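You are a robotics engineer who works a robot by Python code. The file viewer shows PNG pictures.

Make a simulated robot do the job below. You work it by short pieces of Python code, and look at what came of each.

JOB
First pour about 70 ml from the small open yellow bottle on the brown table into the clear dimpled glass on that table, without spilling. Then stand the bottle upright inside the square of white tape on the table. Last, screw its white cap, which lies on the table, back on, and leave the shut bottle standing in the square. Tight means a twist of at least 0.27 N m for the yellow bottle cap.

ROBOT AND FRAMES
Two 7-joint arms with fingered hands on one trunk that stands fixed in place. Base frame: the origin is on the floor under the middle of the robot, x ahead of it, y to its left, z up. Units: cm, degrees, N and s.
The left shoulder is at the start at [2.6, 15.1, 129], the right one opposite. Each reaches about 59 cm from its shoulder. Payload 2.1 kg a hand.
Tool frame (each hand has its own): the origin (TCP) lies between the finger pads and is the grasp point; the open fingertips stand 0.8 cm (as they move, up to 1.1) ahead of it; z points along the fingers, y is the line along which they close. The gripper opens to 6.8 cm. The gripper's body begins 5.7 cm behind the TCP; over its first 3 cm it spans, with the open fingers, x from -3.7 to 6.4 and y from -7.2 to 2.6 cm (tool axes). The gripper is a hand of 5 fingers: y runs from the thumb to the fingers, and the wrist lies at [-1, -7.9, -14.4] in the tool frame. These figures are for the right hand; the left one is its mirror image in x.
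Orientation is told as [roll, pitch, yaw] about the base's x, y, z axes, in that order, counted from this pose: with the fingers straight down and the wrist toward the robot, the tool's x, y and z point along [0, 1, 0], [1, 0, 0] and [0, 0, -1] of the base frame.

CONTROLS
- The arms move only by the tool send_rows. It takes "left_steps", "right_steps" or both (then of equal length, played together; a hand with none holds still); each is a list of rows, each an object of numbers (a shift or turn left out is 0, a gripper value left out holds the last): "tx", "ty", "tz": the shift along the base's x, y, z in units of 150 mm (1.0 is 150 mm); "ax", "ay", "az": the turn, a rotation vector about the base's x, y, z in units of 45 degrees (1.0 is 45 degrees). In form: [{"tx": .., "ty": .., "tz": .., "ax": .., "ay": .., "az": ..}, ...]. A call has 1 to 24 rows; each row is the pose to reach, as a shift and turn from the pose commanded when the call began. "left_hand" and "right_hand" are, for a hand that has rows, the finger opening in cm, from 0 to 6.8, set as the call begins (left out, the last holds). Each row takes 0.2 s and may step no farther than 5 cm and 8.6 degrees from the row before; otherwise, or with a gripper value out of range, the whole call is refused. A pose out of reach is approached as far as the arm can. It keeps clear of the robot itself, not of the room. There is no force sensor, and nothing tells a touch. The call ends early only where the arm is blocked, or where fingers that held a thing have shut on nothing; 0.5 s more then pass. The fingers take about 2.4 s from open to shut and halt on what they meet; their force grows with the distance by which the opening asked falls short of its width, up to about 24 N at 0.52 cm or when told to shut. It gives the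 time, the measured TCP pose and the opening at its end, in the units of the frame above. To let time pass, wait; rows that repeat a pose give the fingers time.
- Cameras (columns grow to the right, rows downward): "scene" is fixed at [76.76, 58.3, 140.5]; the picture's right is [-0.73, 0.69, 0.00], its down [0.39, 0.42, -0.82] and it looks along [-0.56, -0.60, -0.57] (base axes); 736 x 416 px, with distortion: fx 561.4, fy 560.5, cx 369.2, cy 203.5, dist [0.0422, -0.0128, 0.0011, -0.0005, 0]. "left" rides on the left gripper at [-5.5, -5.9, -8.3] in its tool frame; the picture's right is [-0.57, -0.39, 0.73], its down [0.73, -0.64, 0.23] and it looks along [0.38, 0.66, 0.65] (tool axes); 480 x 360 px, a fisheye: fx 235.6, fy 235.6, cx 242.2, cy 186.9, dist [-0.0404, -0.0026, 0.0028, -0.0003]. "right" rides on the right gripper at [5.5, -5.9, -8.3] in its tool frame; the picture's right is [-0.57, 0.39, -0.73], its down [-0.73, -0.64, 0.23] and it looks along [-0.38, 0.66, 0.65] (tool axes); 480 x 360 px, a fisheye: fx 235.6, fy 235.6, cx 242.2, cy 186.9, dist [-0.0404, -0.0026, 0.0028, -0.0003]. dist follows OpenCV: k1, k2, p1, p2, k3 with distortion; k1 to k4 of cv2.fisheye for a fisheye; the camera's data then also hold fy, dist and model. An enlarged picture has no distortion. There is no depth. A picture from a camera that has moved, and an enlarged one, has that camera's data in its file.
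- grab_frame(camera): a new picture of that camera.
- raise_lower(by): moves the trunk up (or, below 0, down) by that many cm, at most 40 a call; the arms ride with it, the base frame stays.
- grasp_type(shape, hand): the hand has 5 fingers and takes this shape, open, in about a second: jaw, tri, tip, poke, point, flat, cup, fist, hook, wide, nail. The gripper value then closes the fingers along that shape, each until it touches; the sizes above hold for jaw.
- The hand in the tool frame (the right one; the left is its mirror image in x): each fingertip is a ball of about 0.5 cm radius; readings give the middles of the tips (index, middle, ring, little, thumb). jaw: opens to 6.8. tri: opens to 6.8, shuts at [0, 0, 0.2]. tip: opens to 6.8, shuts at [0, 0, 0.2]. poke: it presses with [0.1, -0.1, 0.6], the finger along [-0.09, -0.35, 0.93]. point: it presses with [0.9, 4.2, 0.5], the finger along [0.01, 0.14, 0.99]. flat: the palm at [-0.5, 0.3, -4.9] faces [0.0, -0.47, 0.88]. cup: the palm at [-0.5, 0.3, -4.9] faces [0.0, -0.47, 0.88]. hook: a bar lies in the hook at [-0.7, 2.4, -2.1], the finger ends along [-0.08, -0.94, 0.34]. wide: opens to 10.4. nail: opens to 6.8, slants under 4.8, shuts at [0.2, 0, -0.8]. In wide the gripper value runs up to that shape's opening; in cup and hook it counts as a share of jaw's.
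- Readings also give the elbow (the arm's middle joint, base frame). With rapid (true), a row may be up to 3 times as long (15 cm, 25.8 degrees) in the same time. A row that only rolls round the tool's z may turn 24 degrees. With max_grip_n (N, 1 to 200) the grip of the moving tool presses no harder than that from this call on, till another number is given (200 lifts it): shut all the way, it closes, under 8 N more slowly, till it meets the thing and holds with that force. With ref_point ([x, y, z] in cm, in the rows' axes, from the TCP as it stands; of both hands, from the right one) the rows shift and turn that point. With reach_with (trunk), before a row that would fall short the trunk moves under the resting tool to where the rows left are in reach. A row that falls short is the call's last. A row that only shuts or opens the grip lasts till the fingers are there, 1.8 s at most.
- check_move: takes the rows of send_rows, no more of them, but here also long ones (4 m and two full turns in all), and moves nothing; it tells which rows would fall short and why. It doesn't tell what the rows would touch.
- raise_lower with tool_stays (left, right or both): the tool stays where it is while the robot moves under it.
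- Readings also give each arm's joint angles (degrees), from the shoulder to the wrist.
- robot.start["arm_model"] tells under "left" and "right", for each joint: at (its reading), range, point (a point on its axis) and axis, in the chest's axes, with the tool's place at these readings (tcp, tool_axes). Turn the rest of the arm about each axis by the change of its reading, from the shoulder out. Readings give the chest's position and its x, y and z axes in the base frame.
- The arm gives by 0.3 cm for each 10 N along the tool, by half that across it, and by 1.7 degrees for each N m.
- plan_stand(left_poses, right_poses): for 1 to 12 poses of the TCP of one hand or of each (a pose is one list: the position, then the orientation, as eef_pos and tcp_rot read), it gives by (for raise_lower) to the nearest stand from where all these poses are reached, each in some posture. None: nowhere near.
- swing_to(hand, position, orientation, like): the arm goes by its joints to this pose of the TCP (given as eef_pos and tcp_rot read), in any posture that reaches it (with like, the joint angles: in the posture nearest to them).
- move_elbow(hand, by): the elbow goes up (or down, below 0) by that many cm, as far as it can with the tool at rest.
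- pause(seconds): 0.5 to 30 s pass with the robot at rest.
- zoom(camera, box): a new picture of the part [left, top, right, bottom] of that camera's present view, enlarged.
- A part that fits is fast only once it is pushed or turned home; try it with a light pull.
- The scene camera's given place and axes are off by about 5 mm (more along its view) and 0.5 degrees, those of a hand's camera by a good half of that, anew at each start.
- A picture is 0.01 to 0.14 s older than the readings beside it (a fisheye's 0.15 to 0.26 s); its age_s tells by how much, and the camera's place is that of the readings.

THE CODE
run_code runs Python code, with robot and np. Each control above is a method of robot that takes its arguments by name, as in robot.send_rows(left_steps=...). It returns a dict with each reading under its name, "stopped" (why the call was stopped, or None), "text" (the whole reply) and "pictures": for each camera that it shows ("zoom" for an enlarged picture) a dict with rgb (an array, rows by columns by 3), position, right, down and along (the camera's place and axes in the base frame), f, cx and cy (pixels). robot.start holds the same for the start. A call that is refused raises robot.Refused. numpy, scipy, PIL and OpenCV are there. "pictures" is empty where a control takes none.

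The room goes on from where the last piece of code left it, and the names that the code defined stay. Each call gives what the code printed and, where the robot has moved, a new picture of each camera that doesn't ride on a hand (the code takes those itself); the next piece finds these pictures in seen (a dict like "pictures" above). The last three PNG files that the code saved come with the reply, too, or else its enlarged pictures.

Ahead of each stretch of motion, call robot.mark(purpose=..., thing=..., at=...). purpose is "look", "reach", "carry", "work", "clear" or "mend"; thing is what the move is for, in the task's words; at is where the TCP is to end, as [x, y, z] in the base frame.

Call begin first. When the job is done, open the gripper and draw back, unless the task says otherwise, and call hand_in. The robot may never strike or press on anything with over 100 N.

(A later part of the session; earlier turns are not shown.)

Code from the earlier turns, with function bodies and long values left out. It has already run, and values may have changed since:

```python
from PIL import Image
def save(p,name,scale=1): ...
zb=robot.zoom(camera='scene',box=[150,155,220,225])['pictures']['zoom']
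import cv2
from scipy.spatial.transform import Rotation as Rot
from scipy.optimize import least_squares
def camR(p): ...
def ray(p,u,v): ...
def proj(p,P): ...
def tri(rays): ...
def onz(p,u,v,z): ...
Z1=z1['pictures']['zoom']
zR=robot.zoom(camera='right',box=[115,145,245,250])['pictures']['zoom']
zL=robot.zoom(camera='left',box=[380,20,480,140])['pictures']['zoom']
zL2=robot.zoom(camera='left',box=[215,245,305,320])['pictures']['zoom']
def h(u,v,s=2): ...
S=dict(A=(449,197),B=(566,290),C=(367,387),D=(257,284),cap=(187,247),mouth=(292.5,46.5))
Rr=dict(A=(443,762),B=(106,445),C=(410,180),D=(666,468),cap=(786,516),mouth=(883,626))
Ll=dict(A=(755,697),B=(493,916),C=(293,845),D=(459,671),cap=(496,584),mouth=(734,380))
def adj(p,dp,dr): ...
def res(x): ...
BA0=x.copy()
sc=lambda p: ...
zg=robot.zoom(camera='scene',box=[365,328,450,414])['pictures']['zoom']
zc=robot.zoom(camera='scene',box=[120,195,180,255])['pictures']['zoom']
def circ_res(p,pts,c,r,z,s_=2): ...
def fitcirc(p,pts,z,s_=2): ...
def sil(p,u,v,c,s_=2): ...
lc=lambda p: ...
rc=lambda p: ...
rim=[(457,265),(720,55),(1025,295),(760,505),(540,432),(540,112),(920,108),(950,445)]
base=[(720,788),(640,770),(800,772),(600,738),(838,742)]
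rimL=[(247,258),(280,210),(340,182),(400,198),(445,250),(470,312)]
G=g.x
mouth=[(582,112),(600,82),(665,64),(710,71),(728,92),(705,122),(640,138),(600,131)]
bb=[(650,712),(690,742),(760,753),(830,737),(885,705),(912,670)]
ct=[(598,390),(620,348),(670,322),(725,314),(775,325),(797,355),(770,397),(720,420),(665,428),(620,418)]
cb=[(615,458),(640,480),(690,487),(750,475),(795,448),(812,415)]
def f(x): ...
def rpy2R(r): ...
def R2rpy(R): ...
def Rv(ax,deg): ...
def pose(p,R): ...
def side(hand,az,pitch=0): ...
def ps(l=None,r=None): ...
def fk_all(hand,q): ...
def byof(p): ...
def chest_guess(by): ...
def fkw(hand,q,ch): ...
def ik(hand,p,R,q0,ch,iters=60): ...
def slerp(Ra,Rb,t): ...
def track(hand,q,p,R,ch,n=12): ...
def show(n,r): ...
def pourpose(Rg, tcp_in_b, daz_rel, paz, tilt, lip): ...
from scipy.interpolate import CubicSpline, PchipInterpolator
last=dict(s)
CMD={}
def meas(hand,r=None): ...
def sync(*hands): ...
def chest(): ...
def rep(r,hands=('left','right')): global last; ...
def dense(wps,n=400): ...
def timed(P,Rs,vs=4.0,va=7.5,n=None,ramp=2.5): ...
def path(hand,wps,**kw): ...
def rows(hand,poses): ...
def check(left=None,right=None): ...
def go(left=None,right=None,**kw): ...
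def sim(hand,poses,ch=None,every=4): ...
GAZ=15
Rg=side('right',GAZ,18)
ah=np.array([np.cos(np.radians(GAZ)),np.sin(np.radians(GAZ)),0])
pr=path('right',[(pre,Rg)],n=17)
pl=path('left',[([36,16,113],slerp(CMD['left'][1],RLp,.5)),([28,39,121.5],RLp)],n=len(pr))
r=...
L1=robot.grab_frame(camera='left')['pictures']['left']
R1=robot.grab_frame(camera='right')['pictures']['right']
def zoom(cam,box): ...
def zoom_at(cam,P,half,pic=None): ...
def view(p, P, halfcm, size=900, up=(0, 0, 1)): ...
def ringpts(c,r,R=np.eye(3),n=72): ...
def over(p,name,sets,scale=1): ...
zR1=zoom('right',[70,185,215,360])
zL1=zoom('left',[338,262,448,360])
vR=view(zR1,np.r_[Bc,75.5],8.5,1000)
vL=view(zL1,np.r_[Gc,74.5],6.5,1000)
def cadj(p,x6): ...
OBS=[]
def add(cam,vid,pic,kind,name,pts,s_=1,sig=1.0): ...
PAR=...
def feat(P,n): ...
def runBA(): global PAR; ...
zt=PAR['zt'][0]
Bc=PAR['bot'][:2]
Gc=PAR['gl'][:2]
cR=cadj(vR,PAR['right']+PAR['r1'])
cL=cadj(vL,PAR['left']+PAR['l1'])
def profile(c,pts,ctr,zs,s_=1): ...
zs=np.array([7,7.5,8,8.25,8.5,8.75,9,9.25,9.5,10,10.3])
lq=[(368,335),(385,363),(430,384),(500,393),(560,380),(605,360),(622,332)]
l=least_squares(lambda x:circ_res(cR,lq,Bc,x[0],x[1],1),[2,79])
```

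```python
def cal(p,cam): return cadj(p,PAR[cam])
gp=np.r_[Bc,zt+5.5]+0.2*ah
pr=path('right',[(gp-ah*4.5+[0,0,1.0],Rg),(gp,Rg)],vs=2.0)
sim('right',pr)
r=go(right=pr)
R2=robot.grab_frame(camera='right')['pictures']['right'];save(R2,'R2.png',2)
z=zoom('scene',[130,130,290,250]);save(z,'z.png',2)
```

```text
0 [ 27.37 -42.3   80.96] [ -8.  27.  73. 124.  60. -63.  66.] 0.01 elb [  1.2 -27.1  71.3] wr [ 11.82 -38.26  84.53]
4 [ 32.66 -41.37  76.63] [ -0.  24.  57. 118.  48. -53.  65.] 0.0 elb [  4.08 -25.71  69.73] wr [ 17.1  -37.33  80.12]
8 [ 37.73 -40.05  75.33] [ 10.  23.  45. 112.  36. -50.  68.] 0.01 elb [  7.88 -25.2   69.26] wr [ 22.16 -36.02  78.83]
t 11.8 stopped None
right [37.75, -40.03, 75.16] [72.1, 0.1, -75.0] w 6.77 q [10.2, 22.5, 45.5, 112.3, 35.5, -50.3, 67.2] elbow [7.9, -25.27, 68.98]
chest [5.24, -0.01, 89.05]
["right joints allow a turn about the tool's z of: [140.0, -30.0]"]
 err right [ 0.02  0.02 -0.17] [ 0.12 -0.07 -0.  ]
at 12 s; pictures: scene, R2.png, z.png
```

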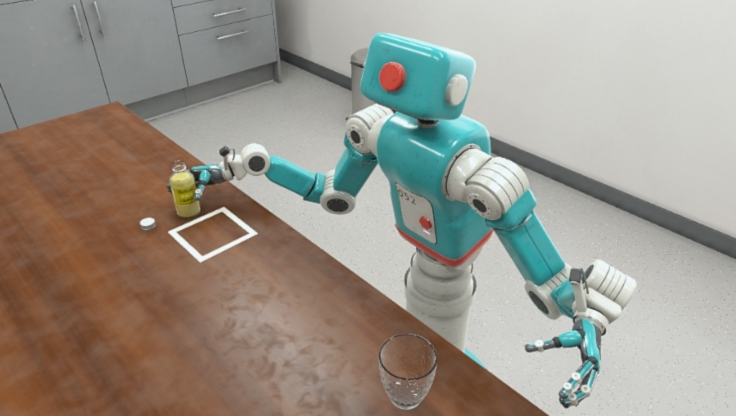

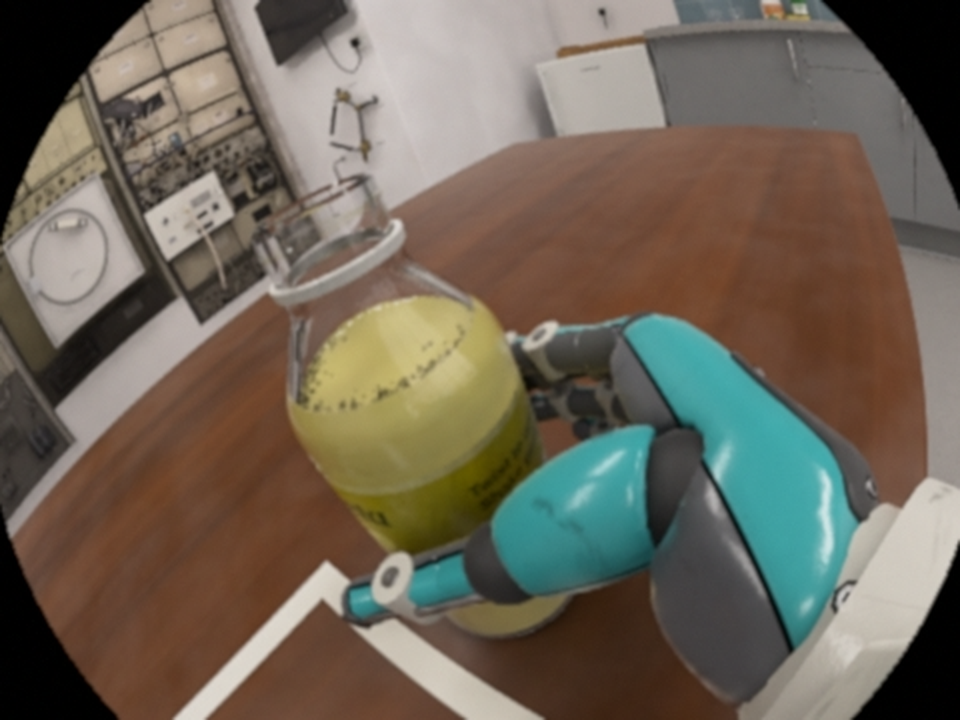

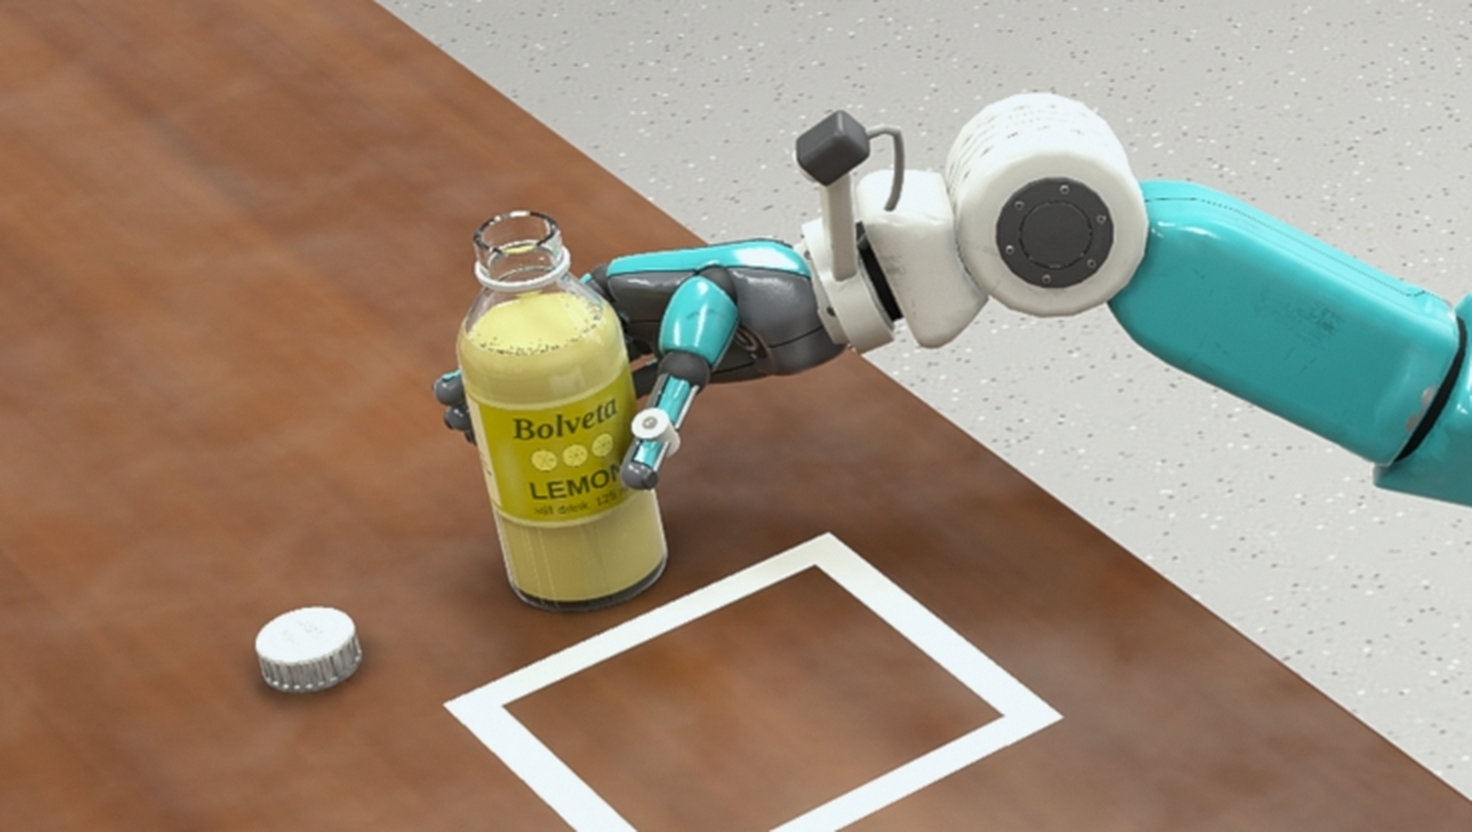

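```python
def tips(hand):
    p,R=meas(hand);return p+np.array(last[hand+'_fingertips'])@R.T
zR2=zoom('right',[95,70,300,330]);vR2=view(zR2,np.r_[Bc,77],8.5,1100)
over(cal(vR2,'right'),'vR.png',[ringpts(np.r_[Bc,zt+12.12],1.22,n=24),ringpts(np.r_[Bc,zt],2.33,n=36),ringpts(np.r_[Bc,zt+7.1],2.38,n=36),[np.r_[PAR['D'],zt]],tips('right')])
zs2=zoom('scene',[155,155,225,225])
over(cal(zs2,'scene'),'z.png',[tips('right')],2)
print(proj(cal(zs2,'scene'),tips('right'))*2+.5)
```

```text
[[494.55 366.62]
 [508.97 412.9 ]
 [547.09 436.83]
 [621.8  432.65]
 [811.93 507.2 ]]
at 12 s; pictures: vR.png, z.png
```

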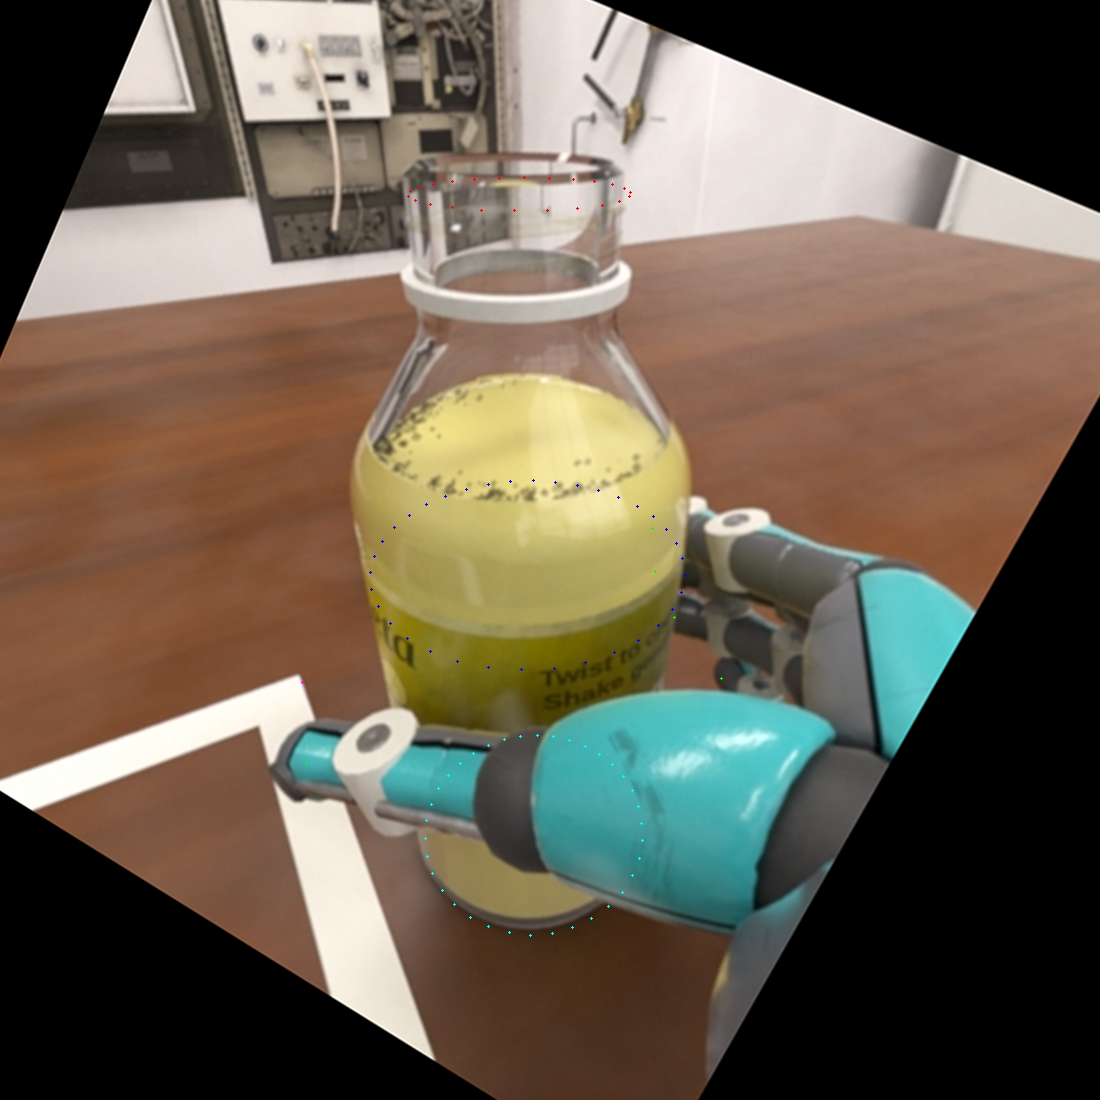

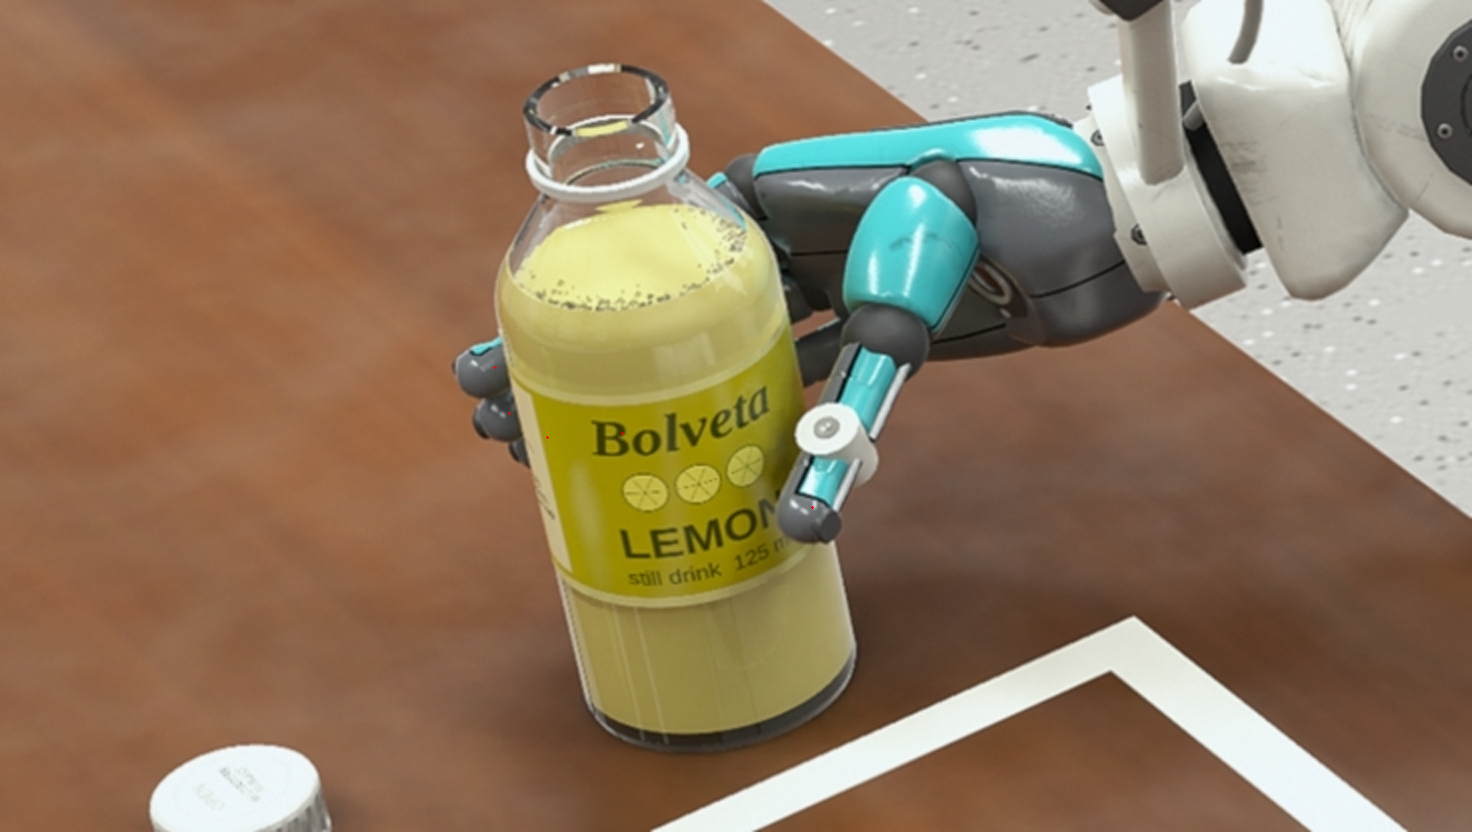

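```python
FIX={}
_feat=feat
def feat(P,n):
    if n in FIX: return FIX[n],0
    return _feat(P,n)
T=tips('right')
FIX.update(t2i=T[0],t2m=T[1],t2l=T[3],t2t=T[4])
add('scene',None,zs2,'pt','t2t',[(808,515)],2,2.5);add('scene',None,zs2,'pt','t2i',[(483,368)],2,2.5);add('scene',None,zs2,'pt','t2m',[(500,416)],2,2.5)
add('right','r2',vR2,'pt','t2t',[(308,759)],1,6);add('right','r2',vR2,'pt','t2l',[(732,673)],1,6)
add('right','r2',vR2,'pt','D',[(299,675)],1,1.5)
add('right','r2',vR2,'ci','mouth',[(403,172),(450,156),(515,152),(580,155),(624,169),(515,183)],1,4)
add('right','r2',vR2,'ci','bbase',[(428,873),(470,915),(525,929),(575,917),(603,898)],1,2.5)
add('right','r2',vR2,'si','body',[(355,525),(372,620),(388,700),(418,845),(686,530),(675,615),(665,680)],1,2.5)
runBA();zt=PAR['zt'][0];Bc=PAR['bot'][:2];Gc=PAR['gl'][:2]
p_,R_=meas('right');off=R_.T@(np.r_[Bc,p_[2]]-p_);print('bottle axis in tool',off)
if abs(off[1])<0.3:
    r=go(right=[CMD['right']],right_hand=0.0,max_grip_n=20)
    print(last['right_fingertips'])
    zR3=zoom('right',[95,70,300,330]);vR3=view(zR3,np.r_[Bc,77],8.5,1100)
    over(cal(vR3,'right'),'vR.png',[ringpts(np.r_[Bc,zt+PAR['bot'][2]],1.22,n=24),ringpts(np.r_[Bc,zt],2.33,n=36),[np.r_[PAR['D'],zt]],tips('right')])
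    zs3=zoom('scene',[155,155,225,225]);over(cal(zs3,'scene'),'z.png',[ringpts(np.r_[Bc,zt+PAR['bot'][2]],1.22,n=24),ringpts(np.r_[Bc,zt],2.33,n=36),tips('right')],2)
```

```text
zt [69.98] +- [0.06]
A [ 31.02 -36.58] +- [0.05 0.06]
B [ 31.04 -23.56] +- [0.06 0.06]
C [ 44.03 -23.58] +- [0.06 0.06]
D [ 44.07 -36.55] +- [0.05 0.06]
cap [ 46.   -41.11   1.1    1.42] +- [0.05 0.07 0.02 0.01]
bot [ 37.49 -39.95  12.09   1.21   2.31   2.37] +- [0.04 0.05 0.04 0.02 0.03 0.01]
gl [37.14 23.89  8.71  4.03  2.36] +- [0.11 0.13 0.09 0.02 0.07]
scene [-0.15  0.08  0.24  0.2  -0.07 -0.18] +- [0.21 0.2  0.28 0.1  0.11 0.1 ]
left [ 0.23 -0.16 -0.18 -0.02  0.26  0.1 ] +- [0.12 0.11 0.13 0.13 0.14 0.13]
right [ 0.26 -0.01  0.06  0.06  0.09 -0.04] +- [0.07 0.07 0.08 0.12 0.12 0.12]
r0 [ 0.02 -0.03  0.02  0.06  0.08 -0.01] +- [0.05 0.05 0.05 0.08 0.08 0.09]
l0 [ 0.04  0.06  0.   -0.16  0.11  0.02] +- [0.05 0.05 0.05 0.08 0.09 0.09]
r1 [-0.02 -0.06 -0.04  0.04 -0.07  0.02] +- [0.04 0.04 0.05 0.09 0.08 0.09]
l1 [-0.02 -0.07 -0.01  0.15 -0.05  0.  ] +- [0.05 0.05 0.05 0.09 0.09 0.1 ]
r2 [ 0.03  0.09  0.03 -0.09  0.   -0.02] +- [0.04 0.04 0.05 0.09 0.09 0.09]
cost 34.68511144030773 198
bottle axis in tool [-0.07 -0.14 -0.22]
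t 14.0 stopped None
right [37.73, -40.07, 75.21] [72.0, -0.1, -75.0] w 3.5 q [10.2, 22.6, 45.5, 112.3, 35.5, -50.2, 67.1] elbow [7.9, -25.27, 68.98]
chest [5.24, -0.01, 89.06]
["right joints allow a turn about the tool's z of: [140.0, -30.0]"]
 err right [ 0.   -0.02 -0.12] [-0.1  -0.03  0.  ]
[[0.38, 2.13, 0.31], [-0.8, 2.2, 0.32], [-1.93, 2.31, 0.0], [-2.89, 1.91, -0.79], [0.17, -2.59, 0.21]]
at 14 s; pictures: scene, vR.png, z.png
```

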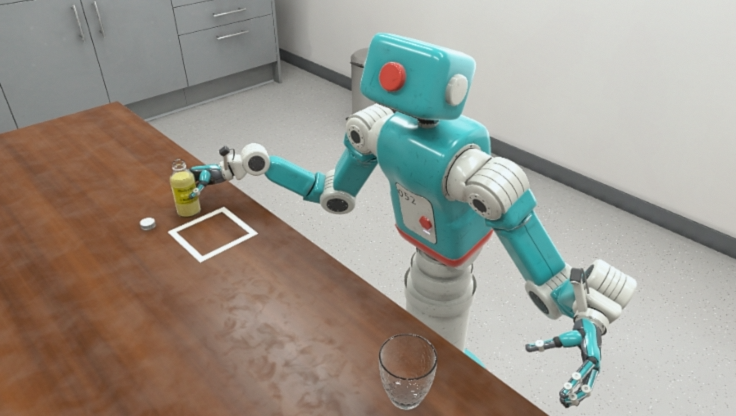

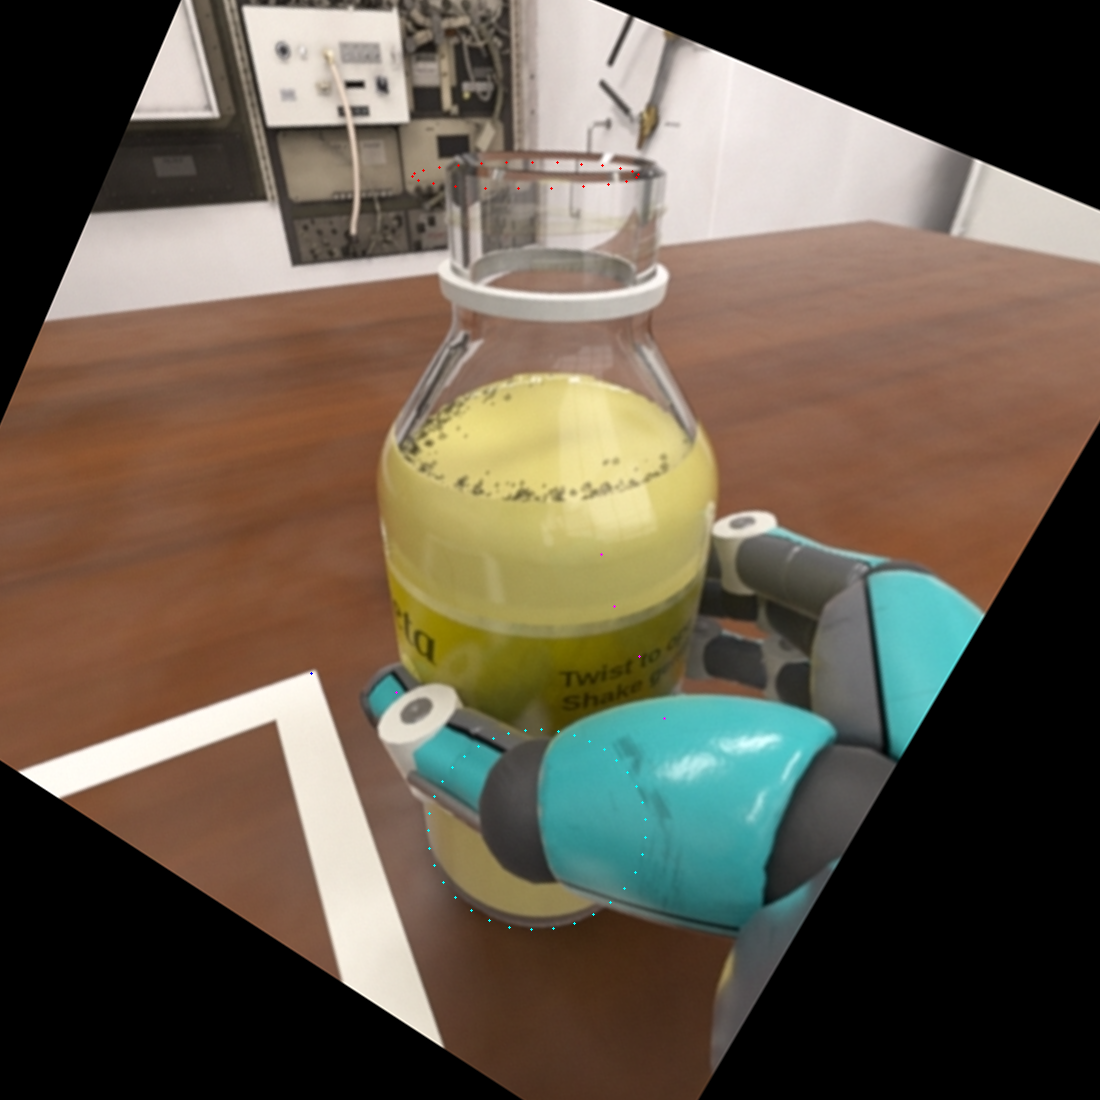

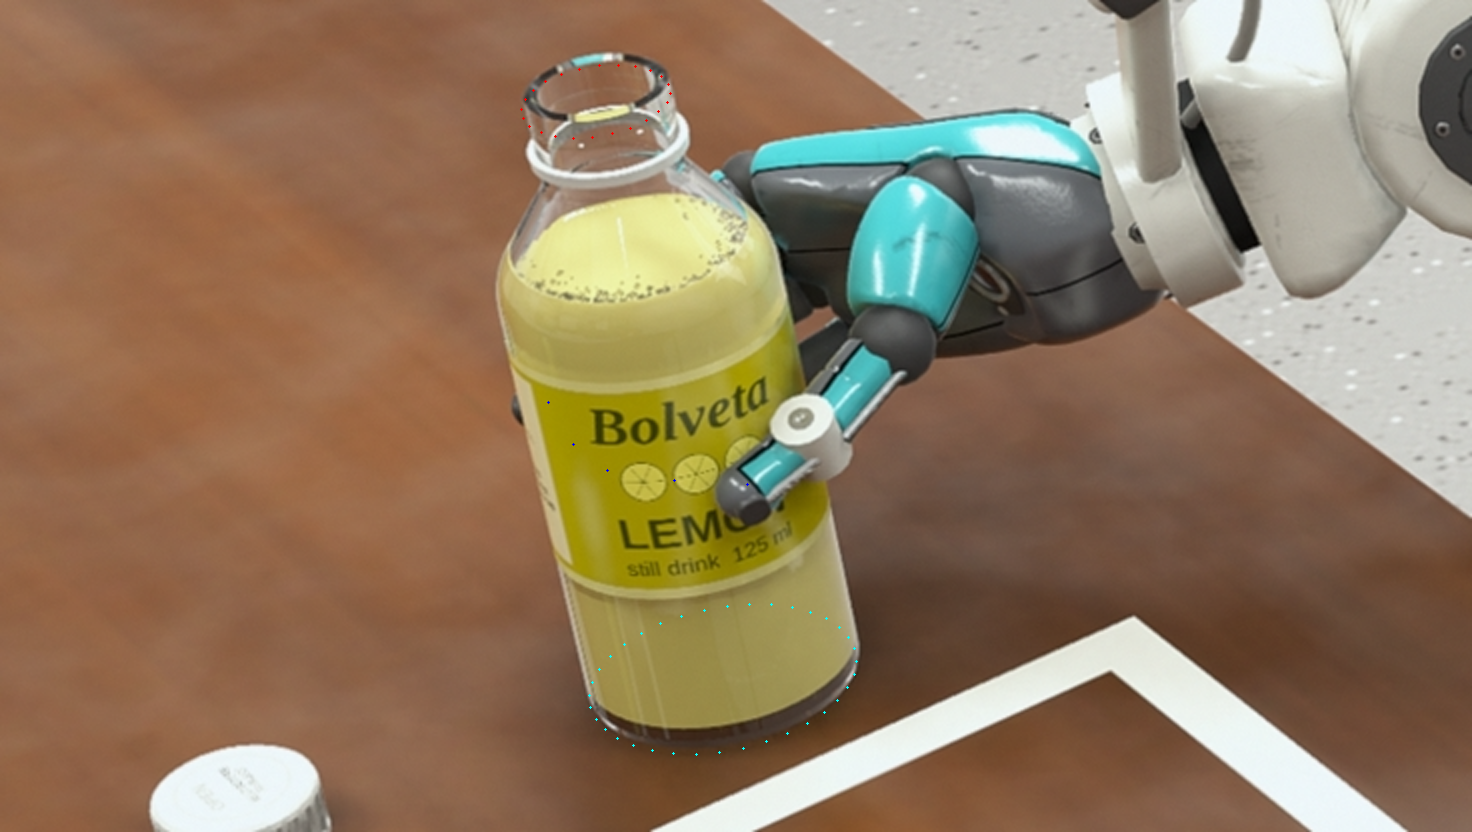

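```python
HB=PAR['bot'][2];RB=2.37
def fit_bottle(obs,base0,R0=np.eye(3),verbose=True):
    # obs: (calibrated pic, kind, (height,radius), pts, scale, sigma_cm)
    def mk(x): return np.array(base0)+x[:3],R0@Rot.from_rotvec([x[3],x[4],0]).as_matrix()
    def res(x):
        b,Rb=mk(x);r=[]
        for pic,kind,(hh,rad),pts,s_,sig in obs:
            ring=ringpts(b+Rb[:,2]*hh,rad,Rb,720)
            for u,v in pts:
                o,d=ray(pic,*h(u,v,s_))
                if kind=='ci':
                    w=np.cross(ring-o,d);i=np.argmin((w**2).sum(1));t=ring[(i+1)%720]-ring[i-1];n=np.cross(t,d);n/=np.linalg.norm(n);r.append((ring[i]-o)@n/sig)
                else:
                    n=np.cross(d,Rb[:,2]);n/=np.linalg.norm(n);r.append((abs((b-o)@n)-rad)/sig)
        return np.array(r)
    so=least_squares(res,np.zeros(5),diff_step=None,x_scale=[1,1,1,.1,.1]);b,Rb=mk(so.x)
    if verbose: print('base',b,'axis',Rb[:,2].round(4)*100,'mouth',b+HB*Rb[:,2],'res',so.fun.round(1))
    return b,Rb
c3=cal(vR3,'right');s3=cal(zs3,'scene')
b_,Rb_=fit_bottle([(c3,'ci',(HB,1.21),[(446,169),(490,153),(555,151),(620,155),(666,171),(555,182)],1,.05),
 (c3,'si',(0,RB),[(381,530),(398,640),(422,800),(716,530),(700,620),(686,680)],1,.04),
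 (c3,'ci',(.03,2.31),[(440,885),(480,917),(535,928),(585,914)],1,.05),
 (s3,'ci',(HB,1.21),[(523,100),(545,68),(605,52),(650,58),(671,82),(648,108),(585,123),(543,119)],2,.05),
 (s3,'ci',(.03,2.31),[(595,708),(635,738),(702,747),(775,731),(830,700),(856,668)],2,.05)],np.r_[Bc-[.1,.2],zt])
p_,R_=meas('right');bt=R_.T@(b_-p_);Rbt=R_.T@Rb_;print(bt,Rbt[:,2])
def interior(wall=0.15,bot=0.3,step=0.06):
    zs=np.array([0,8.2,8.5,8.75,9,9.5,10,10.35,HB]);ro=np.array([2.37,2.37,2.32,2.23,2.09,1.77,1.43,1.21,1.21])
    g=np.arange(-2.4,2.4,step)+step/2;X,Y,Z=np.meshgrid(g,g,np.arange(bot,HB,step)+step/2,indexing='ij')
    m=np.hypot(X,Y)<np.interp(Z,zs,ro)-wall
    return np.c_[X[m],Y[m],Z[m]],step**3,1.21-wall
for wall,bot in((0.08,.2),(0.15,.3),(0.22,.4)):
    Pv,dv,rn=interior(wall,bot);V0=(Pv[:,2]<9.1).sum()*dv
    print(wall,'V0',round(V0),'full',round(len(Pv)*dv),{t:round(V0-((-(Pv[:,0]-rn)*np.sin(np.radians(t))+(Pv[:,2]-HB)*np.cos(np.radians(t)))<0).sum()*dv) for t in(50,55,58,60,62,65,70,74,76,78,80,82,83,84,85,86,88,90)})
```

```text
base [ 37.43 -39.94  70.04] axis [-1.27 -2.76 99.95] mouth [ 37.28 -40.27  82.12] res [ 0.7  0.8  1.2  1.3 -0.4  0.1  0.5 -0.  -0.9  0.5  1.7  1.3  2.   0.9 -0.3 -1.5  0.5  1.   0.5 -0.3  0.1  1.   0.6  0.8  0.6  0.4  0.8  0.3 -0.2
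  0.2]
[-4.99 -0.21  1.35] [ 0.94  0.03 -0.33]
0.08 V0 144 full 161 {50: -10, 55: -6, 58: -3, 60: -1, 62: 1, 65: 6, 70: 17, 74: 32, 76: 41, 78: 52, 80: 62, 82: 73, 83: 79, 84: 84, 85: 90, 86: 95, 88: 105, 90: 115}
0.15 V0 135 full 150 {50: -9, 55: -6, 58: -4, 60: -2, 62: 1, 65: 5, 70: 15, 74: 27, 76: 36, 78: 46, 80: 56, 82: 66, 83: 72, 84: 77, 85: 82, 86: 87, 88: 97, 90: 107}
0.22 V0 125 full 138 {50: -9, 55: -6, 58: -4, 60: -3, 62: -1, 65: 3, 70: 11, 74: 23, 76: 30, 78: 40, 80: 49, 82: 59, 83: 64, 84: 69, 85: 74, 86: 79, 88: 88, 90: 96}
at 14 s; pictures: none, as the robot has not moved
```

```python
PAZ=125;DREL=55;ZRIM=zt+PAR['gl'][2]
dP=np.array([np.cos(np.radians(PAZ)),np.sin(np.radians(PAZ)),0]);axP=np.cross([0,0,1],dP)
def tool_from_bottle(b,Rb):
    R=Rb@Rbt.T;return np.array(b)-R@bt,R
def pour(tilt,back=None,up=None):
    if back is None: back=PchipInterpolator([0,30,50,60,70,90],[7,3.8,1.6,0.8,0.7,0.7])(tilt)
    if up is None: up=PchipInterpolator([0,30,50,60,70,80,90],[10.5,8.3,5.9,4.5,3.6,2.9,2.4])(tilt)
    Rt=Rv(axP,tilt);Rb=Rt@Rv([0,0,1],PAZ-DREL-GAZ)
    lip=np.r_[Gc,ZRIM+up]-dP*back
    return tool_from_bottle(lip-Rt@(dP*1.21+[0,0,HB]),Rb)
HP=np.array([[0.17,-2.59,0.2,.6],[0,-3.5,-1.3,1.0],[0.3,-3.8,-3.5,1.1],[1,-3,-5.5,1.5],[-2.9,1.9,-.8,.7],[-2.9,2.5,-4,1],[-2.5,-1,-6.5,1.5],[5.5,-5.9,-8.3,1.8],[-1,-4.5,-9.8,3.2],[-1,-7.9,-14.4,5]])
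gz=np.linspace(0,PAR['gl'][2],12);GP=np.concatenate([ringpts(np.r_[Gc,zt+z],np.interp(z,[0,2,4,6,8.7],[2.36,3.1,3.6,3.9,4.03]),n=48) for z in gz])
def clear_glass(p,R):
    H=p+HP[:,:3]@R.T;dh=(np.linalg.norm(H[:,None]-GP[None],axis=2).min(1)-HP[:,3])
    X=(GP-(p+R@bt))@(R@Rbt);rr=np.hypot(X[:,0],X[:,1])
    pz=np.linspace(0,HB,60);pr_=np.interp(pz,[0,8.5,10.35,HB],[2.37,2.37,1.35,1.25])
    db=np.hypot(rr[:,None]-pr_,X[:,2:]-pz).min()
    return round(dh.min(),2),int(dh.argmin()),round(db,2)
for t in(0,15,30,40,50,55,60,65,70,80,85,90): print(t,pour(t)[0],clear_glass(*pour(t)))
p0,R0_=CMD['right'];pe,Re=pour(0)
wps=[(p0+[0,0.3,3.5],R0_),([40,-28,83],slerp(R0_,Re,.2)),([42,-5,84],slerp(R0_,Re,.62)),(pe-[0,3,0],Re),pour(30),pour(52)]
pr=path('right',wps,vs=3.0,va=6);print(len(pr))
def table_clear(pts):
    out=[]
    for a,b,rad in((pts[1],pts[3],4),(pts[3],pts[5],3.5)):
        X=a+np.linspace(0,1,20)[:,None]*(b-a);out.append((np.hypot(np.maximum(24.8-X[:,0],0),np.maximum(X[:,2]-zt,0))-rad).min())
    return round(min(out),1)
def sim(hand,poses,ch=None,every=4,q=None):
    q=np.array(last[hand+'_joint angles']) if q is None else q;ch=ch or chest()
    for i,(p,R) in enumerate(poses):
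        q,e,pts=ik(hand,p,R,q,ch)
        if i%every==0 or i==len(poses)-1 or e>0.1: print(i,p,q.round(0),round(e,2),'elb',pts[3],'wr',pts[5],'tbl',table_clear(pts))
    return q
q=sim('right',pr+[pour(t) for t in range(55,88,4)],every=2);check(right=pr+[pour(t) for t in range(55,88,4)])
print([clear_glass(*x) for x in pr[16:]])
```

```text
0 [42.05 17.47 82.27] (np.float64(3.47), 0, np.float64(1.82))
15 [42.14 17.33 81.86] (np.float64(2.76), 0, np.float64(2.66))
30 [42.11 17.38 81.53] (np.float64(2.27), 0, np.float64(2.8))
40 [41.96 17.59 81.27] (np.float64(1.92), 0, np.float64(2.42))
50 [41.77 17.87 80.96] (np.float64(1.64), 1, np.float64(1.81))
55 [41.66 18.03 80.77] (np.float64(1.49), 1, np.float64(1.41))
60 [41.62 18.08 80.66] (np.float64(1.53), 1, np.float64(1.13))
65 [41.69 17.98 80.75] (np.float64(1.78), 1, np.float64(1.09))
70 [41.76 17.88 80.93] (np.float64(2.04), 1, np.float64(1.09))
80 [41.83 17.78 81.45] (np.float64(2.53), 1, np.float64(1.13))
85 [41.82 17.79 81.78] (np.float64(2.74), 1, np.float64(1.18))
90 [41.79 17.84 82.16] (np.float64(2.73), 7, np.float64(1.3))
32
0 [ 37.73 -40.04  75.91] [ 11.  24.  46. 112.  36. -52.  68.] 0.01 elb [  8.12 -25.29  69.36] wr [ 22.16 -36.    79.4 ] tbl 5.7
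2 [ 37.91 -38.71  80.11] [ 15.  27.  45. 119.  33. -62.  74.] 0.0 elb [  9.47 -26.58  70.24] wr [ 22.28 -34.94  83.6 ] tbl 7.7
4 [ 39.04 -33.44  82.11] [ 18.  27.  38. 128.  29. -70.  80.] 0.0 elb [ 10.85 -26.09  70.17] wr [ 23.15 -30.93  85.6 ] tbl 7.5
6 [ 40.02 -27.82  83.02] [ 22.  25.  28. 135.  25. -75.  84.] 0.0 elb [ 12.25 -25.15  69.98] wr [ 23.97 -26.87  86.48] tbl 6.7
8 [ 40.73 -22.1   83.44] [ 25.  22.  17. 139.  19. -79.  87.] 0.0 elb [ 13.75 -23.81  69.77] wr [ 24.66 -22.8   86.87] tbl 5.7
10 [ 41.36 -16.36  83.75] [ 30.  18.   4. 141.  12. -82.  89.] 0.0 elb [ 15.59 -21.86  69.69] wr [ 25.41 -18.53  87.16] tbl 4.4
12 [ 41.82 -10.6   83.94] [ 35.  13.  -8. 140.   5. -84.  91.] 0.0 elb [ 17.31 -19.33  69.79] wr [ 26.15 -14.27  87.37] tbl 3.1
14 [42.   -4.82 84.  ] [ 38.   6. -18. 136.  -0. -83.  92.] 0.0 elb [ 18.55 -16.56  70.06] wr [ 26.85 -10.2   87.48] tbl 2.2
16 [42.02  0.96 83.75] [ 41.  -0. -27. 130.  -3. -81.  93.] 0.0 elb [ 19.18 -13.76  70.42] wr [27.58 -6.12 87.26] tbl 1.6
18 [42.03  6.72 83.25] [ 43.  -6. -33. 121.  -6. -75.  95.] 0.0 elb [ 19.52 -11.11  71.02] wr [28.42 -1.85 86.75] tbl 1.4
20 [42.04 12.46 82.58] [ 45. -12. -39. 109.  -7. -68.  96.] 0.0 elb [19.96 -8.72 72.04] wr [29.38  2.56 86.07] tbl 1.3
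22 [42.07 15.76 82.01] [ 50. -14. -44. 101.  -9. -64.  93.] 0.0 elb [20.94 -7.84 73.22] wr [29.79  5.48 85.75] tbl 1.0
24 [42.1  16.81 81.77] [ 53. -15. -49.  97. -14. -65.  89.] 0.0 elb [21.57 -7.48 73.98] wr [29.28  7.25 85.64] tbl 1.1
26 [42.11 17.38 81.53] [ 56. -15. -53.  95. -20. -66.  86.] 0.0 elb [22.08 -7.28 74.61] wr [28.69  8.65 85.33] tbl 1.4
28 [41.99 17.77 81.22] [ 58. -15. -58.  93. -24. -67.  82.] 0.0 elb [22.56 -7.29 75.14] wr [28.11  9.69 84.81] tbl 1.6
30 [41.76 17.92 80.93] [ 60. -14. -62.  92. -26. -67.  79.] 0.01 elb [22.92 -7.43 75.48] wr [27.59 10.27 84.28] tbl 1.8
32 [41.66 18.03 80.77] [ 61. -14. -63.  92. -27. -68.  77.] 0.01 elb [23.05 -7.44 75.63] wr [27.35 10.57 83.98] tbl 1.9
34 [41.66 18.02 80.7 ] [ 62. -13. -66.  91. -29. -68.  74.] 0.01 elb [23.42 -7.58 76.03] wr [27.11 10.91 83.58] tbl 2.2
36 [41.77 17.87 80.97] [ 65. -13. -69.  91. -30. -69.  69.] 0.01 elb [23.9  -7.77 76.56] wr [27.   11.07 83.48] tbl 2.6
38 [41.83 17.78 81.38] [ 67. -12. -71.  90. -30. -70.  65.] 0.01 elb [24.37 -7.9  77.16] wr [26.88 11.25 83.46] tbl 3.2
40 [41.81 17.81 81.93] [ 69. -12. -73.  90. -31. -70.  60.] 0.01 elb [24.81 -7.92 77.84] wr [26.71 11.48 83.53] tbl 3.9
every row is in reach
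right fingertips at the last pose, as now bent (base frame): [[43.1, 18.7, 83.3], [43.5, 17.7, 83.6], [43.7, 16.7, 83.9], [43.2, 15.4, 84.2], [40.8, 17.0, 79.5]]
[(np.float64(17.59), 0, np.float64(17.05)), (np.float64(14.89), 0, np.float64(14.19)), (np.float64(12.23), 0, np.float64(11.38)), (np.float64(9.61), 0, np.float64(8.66)), (np.float64(7.05), 0, np.float64(6.05)), (np.float64(5.0), 0, np.float64(4.2)), (np.float64(4.07), 0, np.float64(3.64)), (np.float64(3.43), 0, np.float64(3.34)), (np.float64(2.95), 0, np.float64(3.14)), (np.float64(2.57), 0, np.float64(2.97)), (np.float64(2.27), 0, np.float64(2.8)), (np.float64(2.0), 0, np.float64(2.57)), (np.float64(1.77), 0, np.float64(2.26)), (np.float64(1.63), 0, np.float64(1.93)), (np.float64(1.59), 1, np.float64(1.73)), (np.float64(1.58), 1, np.float64(1.66))]
at 14 s; pictures: scene
```

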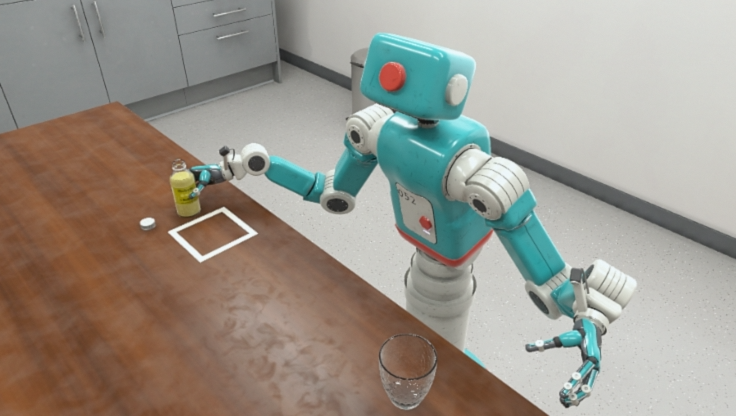

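```python
def swivel(hand,q,dz,ch=None):
    ch=ch or chest();p,R,pts,axs=fkw(hand,q,ch);z0=pts[3][2];q=np.array(q,float)
    for _ in range(200):
        pp,RR,pts,axs=fkw(hand,q,ch);e=z0+dz-pts[3][2]
        if abs(e)<0.15: break
        J=np.r_[np.cross(axs,pp-pts).T,20*axs.T];n=np.linalg.svd(J)[2][-1]
        g=(np.cross(axs[:3],pts[3]-pts[:3])[:,2]*n[:3]).sum()
        q,_,_=ik(hand,p,R,q+n*np.sign(g*e)*1.0,ch)
    return q
lift=(p0+[0.5,2.5,6.5],R0_)
q1,_,_=track('right',np.array(last['right_joint angles']),*lift,chest())
pr=timed(*dense([lift,(np.array([40,-26,84.]),slerp(R0_,Re,.2)),(np.array([42,-5,85.]),slerp(R0_,Re,.62)),(pe+[0,-3,.5],Re),pour(30),pour(52)]),vs=3.0,va=6)
for dz in (5,8):
    print(dz);q=sim('right',pr+[pour(t) for t in range(55,88,4)],every=4,q=swivel('right',q1,dz))
```

```text
5
0 [ 38.33 -36.98  81.97] [ -4.  48.  39. 124.  28. -54. 107.] 0.01 elb [  5.12 -32.25  75.34] wr [ 22.72 -33.1   85.46] tbl 11.0
4 [ 39.92 -26.61  83.95] [ 10.  53.  20. 138.  22. -67. 119.] 0.0 elb [  8.68 -32.88  76.17] wr [ 23.88 -25.45  87.41] tbl 11.1
8 [ 41.37 -14.86  84.74] [ 39.  46. -16. 142.  13. -80. 122.] 0.0 elb [ 16.14 -30.18  75.8 ] wr [ 25.42 -17.    88.16] tbl 6.4
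12 [42.01 -3.02 84.96] [ 54.  26. -37. 135.   6. -84. 119.] 0.0 elb [ 21.93 -23.17  74.83] wr [27.08 -9.   88.45] tbl 1.6
16 [42.03  8.79 83.79] [ 60.   7. -50. 117.   1. -76. 119.] 0.0 elb [ 24.11 -15.75  74.9 ] wr [28.79 -0.34 87.28] tbl 1.0
20 [42.08 16.28 82.13] [ 67.  -3. -61.  99.  -4. -67. 113.] 0.0 elb [ 25.29 -11.44  76.98] wr [29.6   6.27 85.95] tbl 3.0
24 [42.08 17.57 81.37] [ 73.  -7. -71.  94. -12. -72. 105.] 0.0 elb [ 26.04 -10.02  78.83] wr [28.44  9.16 85.08] tbl 4.9
28 [41.73 17.92 80.9 ] [ 77.  -8. -78.  92. -15. -74.  97.] 0.0 elb [26.45 -9.51 79.95] wr [27.52 10.33 84.21] tbl 6.0
32 [41.72 17.94 80.82] [ 81.  -8. -83.  91. -17. -76.  90.] 0.02 elb [26.82 -9.17 81.07] wr [27.05 10.99 83.52] tbl 7.1
36 [41.83 17.78 81.64] [ 86.  -9. -88.  90. -18. -78.  81.] 0.02 elb [27.29 -8.93 82.66] wr [26.8  11.36 83.49] tbl 8.7
37 [41.81 17.81 81.93] [ 87.  -9. -89.  90. -18. -78.  78.] 0.01 elb [27.38 -8.82 83.09] wr [26.71 11.48 83.54] tbl 9.1
8
0 [ 38.33 -36.98  81.97] [-15.  56.  42. 124.  25. -49. 120.] 0.01 elb [  3.71 -34.01  78.36] wr [ 22.72 -33.1   85.46] tbl 11.7
4 [ 39.92 -26.61  83.95] [ -1.  67.  22. 138.  19. -61. 135.] 0.02 elb [  7.44 -35.41  80.81] wr [ 23.87 -25.46  87.41] tbl 13.0
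8 [ 41.37 -14.86  84.74] [ 45.  56. -26. 142.  13. -78. 134.] 0.0 elb [ 15.97 -32.44  78.94] wr [ 25.42 -17.    88.16] tbl 8.6
12 [42.01 -3.02 84.96] [ 60.  32. -43. 135.   8. -83. 127.] 0.0 elb [ 22.48 -24.96  76.75] wr [27.08 -9.   88.45] tbl 3.2
16 [42.03  8.79 83.79] [ 65.  11. -55. 117.   3. -75. 126.] 0.0 elb [ 25.1  -17.09  76.39] wr [28.79 -0.34 87.28] tbl 2.4
20 [42.08 16.28 82.13] [ 72.  -1. -66.  99.  -2. -68. 120.] 0.0 elb [ 26.23 -12.26  78.34] wr [29.6   6.27 85.95] tbl 4.4
24 [42.08 17.57 81.37] [ 78.  -5. -76.  94.  -9. -73. 110.] 0.0 elb [ 26.85 -10.52  80.3 ] wr [28.44  9.16 85.08] tbl 6.3
28 [41.73 17.92 80.9 ] [ 82.  -7. -82.  92. -12. -76. 103.] 0.0 elb [27.15 -9.8  81.49] wr [27.52 10.33 84.21] tbl 7.5
32 [41.72 17.94 80.82] [ 86.  -8. -88.  91. -13. -78.  95.] 0.02 elb [27.4  -9.3  82.67] wr [27.05 10.99 83.52] tbl 8.7
36 [41.83 17.78 81.64] [ 91.  -9. -93.  90. -14. -79.  86.] 0.02 elb [27.71 -8.92 84.3 ] wr [26.8  11.35 83.49] tbl 10.0
37 [41.81 17.81 81.93] [ 93. -10. -94.  90. -14. -80.  84.] 0.02 elb [27.75 -8.77 84.74] wr [26.71 11.48 83.54] tbl 10.1
at 14 s; pictures: none, as the robot has not moved
```

```python
mid=(np.array([42,-14,86.]),slerp(R0_,Re,.45))
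pr1=path('right',[(p0+[0,0.4,3.5],R0_),(np.array([40,-28,84.]),slerp(R0_,Re,.2)),mid],vs=3.0,va=6)
q1=sim('right',pr1,every=2)
pr2=timed(*dense([mid,(np.array([42.3,2,86.]),slerp(R0_,Re,.8)),(pe+[0,-3,1.5],Re),pour(30),pour(50)]),vs=3.0,va=6)
q=sim('right',pr2+[pour(t) for t in range(55,88,4)],every=3,q=swivel('right',q1,8))
```

```text
0 [ 37.73 -40.04  75.92] [ 11.  24.  46. 112.  36. -52.  68.] 0.01 elb [  8.12 -25.29  69.36] wr [ 22.16 -36.    79.41] tbl 5.7
2 [ 37.88 -38.63  80.23] [ 15.  27.  45. 119.  33. -63.  74.] 0.0 elb [  9.5  -26.57  70.24] wr [ 22.26 -34.84  83.72] tbl 7.8
4 [ 38.95 -33.41  82.63] [ 19.  27.  38. 129.  29. -71.  81.] 0.0 elb [ 11.04 -26.36  70.38] wr [ 23.07 -30.88  86.1 ] tbl 7.7
6 [ 40.03 -27.81  84.04] [ 24.  27.  28. 135.  25. -78.  86.] 0.0 elb [ 12.88 -25.79  70.53] wr [ 23.98 -26.86  87.51] tbl 6.8
8 [ 40.92 -22.11  85.2 ] [ 30.  25.  16. 139.  21. -83.  90.] 0.0 elb [ 15.22 -24.84  70.89] wr [ 24.85 -22.82  88.66] tbl 5.4
10 [ 41.71 -16.33  85.92] [ 37.  21.   3. 140.  14. -87.  93.] 0.0 elb [ 17.7  -22.98  71.28] wr [ 25.78 -18.54  89.38] tbl 3.2
12 [ 42. -14.  86.] [ 39.  19.  -3. 140.  11. -88.  94.] 0.01 elb [ 18.52 -21.98  71.36] wr [ 26.16 -16.81  89.46] tbl 2.4
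0 [ 42.02 -13.42  86.  ] [ 52.  53. -28. 140.  18. -79. 131.] 0.01 elb [ 17.57 -31.65  79.16] wr [ 26.21 -16.42  89.46] tbl 7.7
3 [42.23 -5.9  86.  ] [ 60.  38. -39. 136.  13. -82. 127.] 0.0 elb [ 21.73 -27.12  77.88] wr [ 27.09 -11.33  89.47] tbl 4.5
6 [42.3   2.79 85.98] [ 67.  22. -49. 127.  10. -80. 124.] 0.0 elb [ 24.89 -21.42  77.69] wr [28.39 -5.27 89.49] tbl 3.7
9 [42.12 11.36 84.69] [ 69.   7. -57. 112.   5. -73. 125.] 0.0 elb [ 26.   -15.47  77.64] wr [29.39  1.54 88.2 ] tbl 3.7
12 [42.07 16.27 82.61] [ 73.  -1. -66. 100.  -1. -68. 121.] 0.0 elb [ 26.4  -12.28  78.66] wr [29.62  6.22 86.41] tbl 4.7
15 [42.11 17.3  81.61] [ 77.  -4. -73.  95.  -7. -71. 114.] 0.0 elb [ 26.79 -11.01  79.93] wr [28.79  8.44 85.43] tbl 5.9
18 [41.89 17.83 81.04] [ 81.  -6. -80.  93. -10. -75. 107.] 0.0 elb [ 27.12 -10.11  81.21] wr [27.9   9.92 84.55] tbl 7.2
21 [41.66 18.03 80.77] [ 84.  -7. -84.  92. -12. -76. 102.] 0.0 elb [27.24 -9.63 81.88] wr [27.35 10.57 83.98] tbl 7.9
24 [41.72 17.94 80.82] [ 87.  -8. -88.  91. -13. -78.  96.] 0.02 elb [27.46 -9.31 82.87] wr [27.06 10.99 83.52] tbl 8.9
27 [41.83 17.78 81.38] [ 91.  -9. -92.  90. -13. -79.  89.] 0.02 elb [27.7  -9.04 84.09] wr [26.88 11.24 83.46] tbl 10.0
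29 [41.81 17.81 81.93] [ 93. -10. -94.  90. -13. -80.  84.] 0.02 elb [27.79 -8.75 84.96] wr [26.71 11.48 83.54] tbl 10.1
at 14 s; pictures: none, as the robot has not moved
```

```python
mid=(np.array([41.7,-17,86.]),slerp(R0_,Re,.4))
pr1=path('right',[(p0+[0,0.3,3.5],R0_),(np.array([40,-29,84.]),slerp(R0_,Re,.18)),mid],vs=3.0,va=6,ramp=3.5)
robot.mark(purpose='carry',thing='small open yellow bottle',at=[float(v) for v in pour(50)[0].round(1)])
r=go(right=pr1);print(last['right_fingertips'])
if not r['stopped']:
    r=robot.move_elbow(hand='right',by=8);rep(r,['right'])
def bottle_now():
    p,R=meas('right');return p+R@bt,R@Rbt
def bsets():
    b,Rb=bottle_now();return [ringpts(b+HB*Rb[:,2],1.21,Rb,24),ringpts(b,2.33,Rb,36),ringpts(b+8.4*Rb[:,2],2.36,Rb,36)]
def handview():
    b,Rb=bottle_now();zz=zoom('right',[95,70,300,330]);v=cal(view(zz,b+7*Rb[:,2],8.5,1000,up=Rb[:,2]),'right') if False else view(cal(zz,'right'),b+7*Rb[:,2],8.5,1000,up=Rb[:,2])
    over(v,'vR.png',bsets());return v
v4=handview()
```

```text
t 17.9 stopped None
right [41.6, -16.99, 85.73] [71.8, -0.7, -53.0] w 3.3 q [36.7, 20.9, 4.3, 140.7, 14.7, -87.8, 92.1] elbow [17.82, -23.2, 71.09]
chest [5.26, 0.12, 89.09]
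["right joints allow a turn about the tool's z of: [30.0, -360.0]"]
 err right [-0.1   0.01 -0.27] [ 0.04 -0.06  0.  ]
[[0.37, 2.16, 0.29], [-0.8, 2.2, 0.32], [-1.91, 2.25, 0.03], [-2.89, 1.91, -0.79], [0.01, -2.7, 0.2]]
t 19.1 stopped None
right [41.61, -16.99, 85.73] [71.8, -0.6, -53.0] w 3.3 q [41.0, 56.2, -15.4, 140.7, 19.6, -76.2, 128.6] elbow [15.03, -32.85, 78.55]
chest [5.24, 0.08, 89.14]
at 19 s; pictures: scene, vR.png
```

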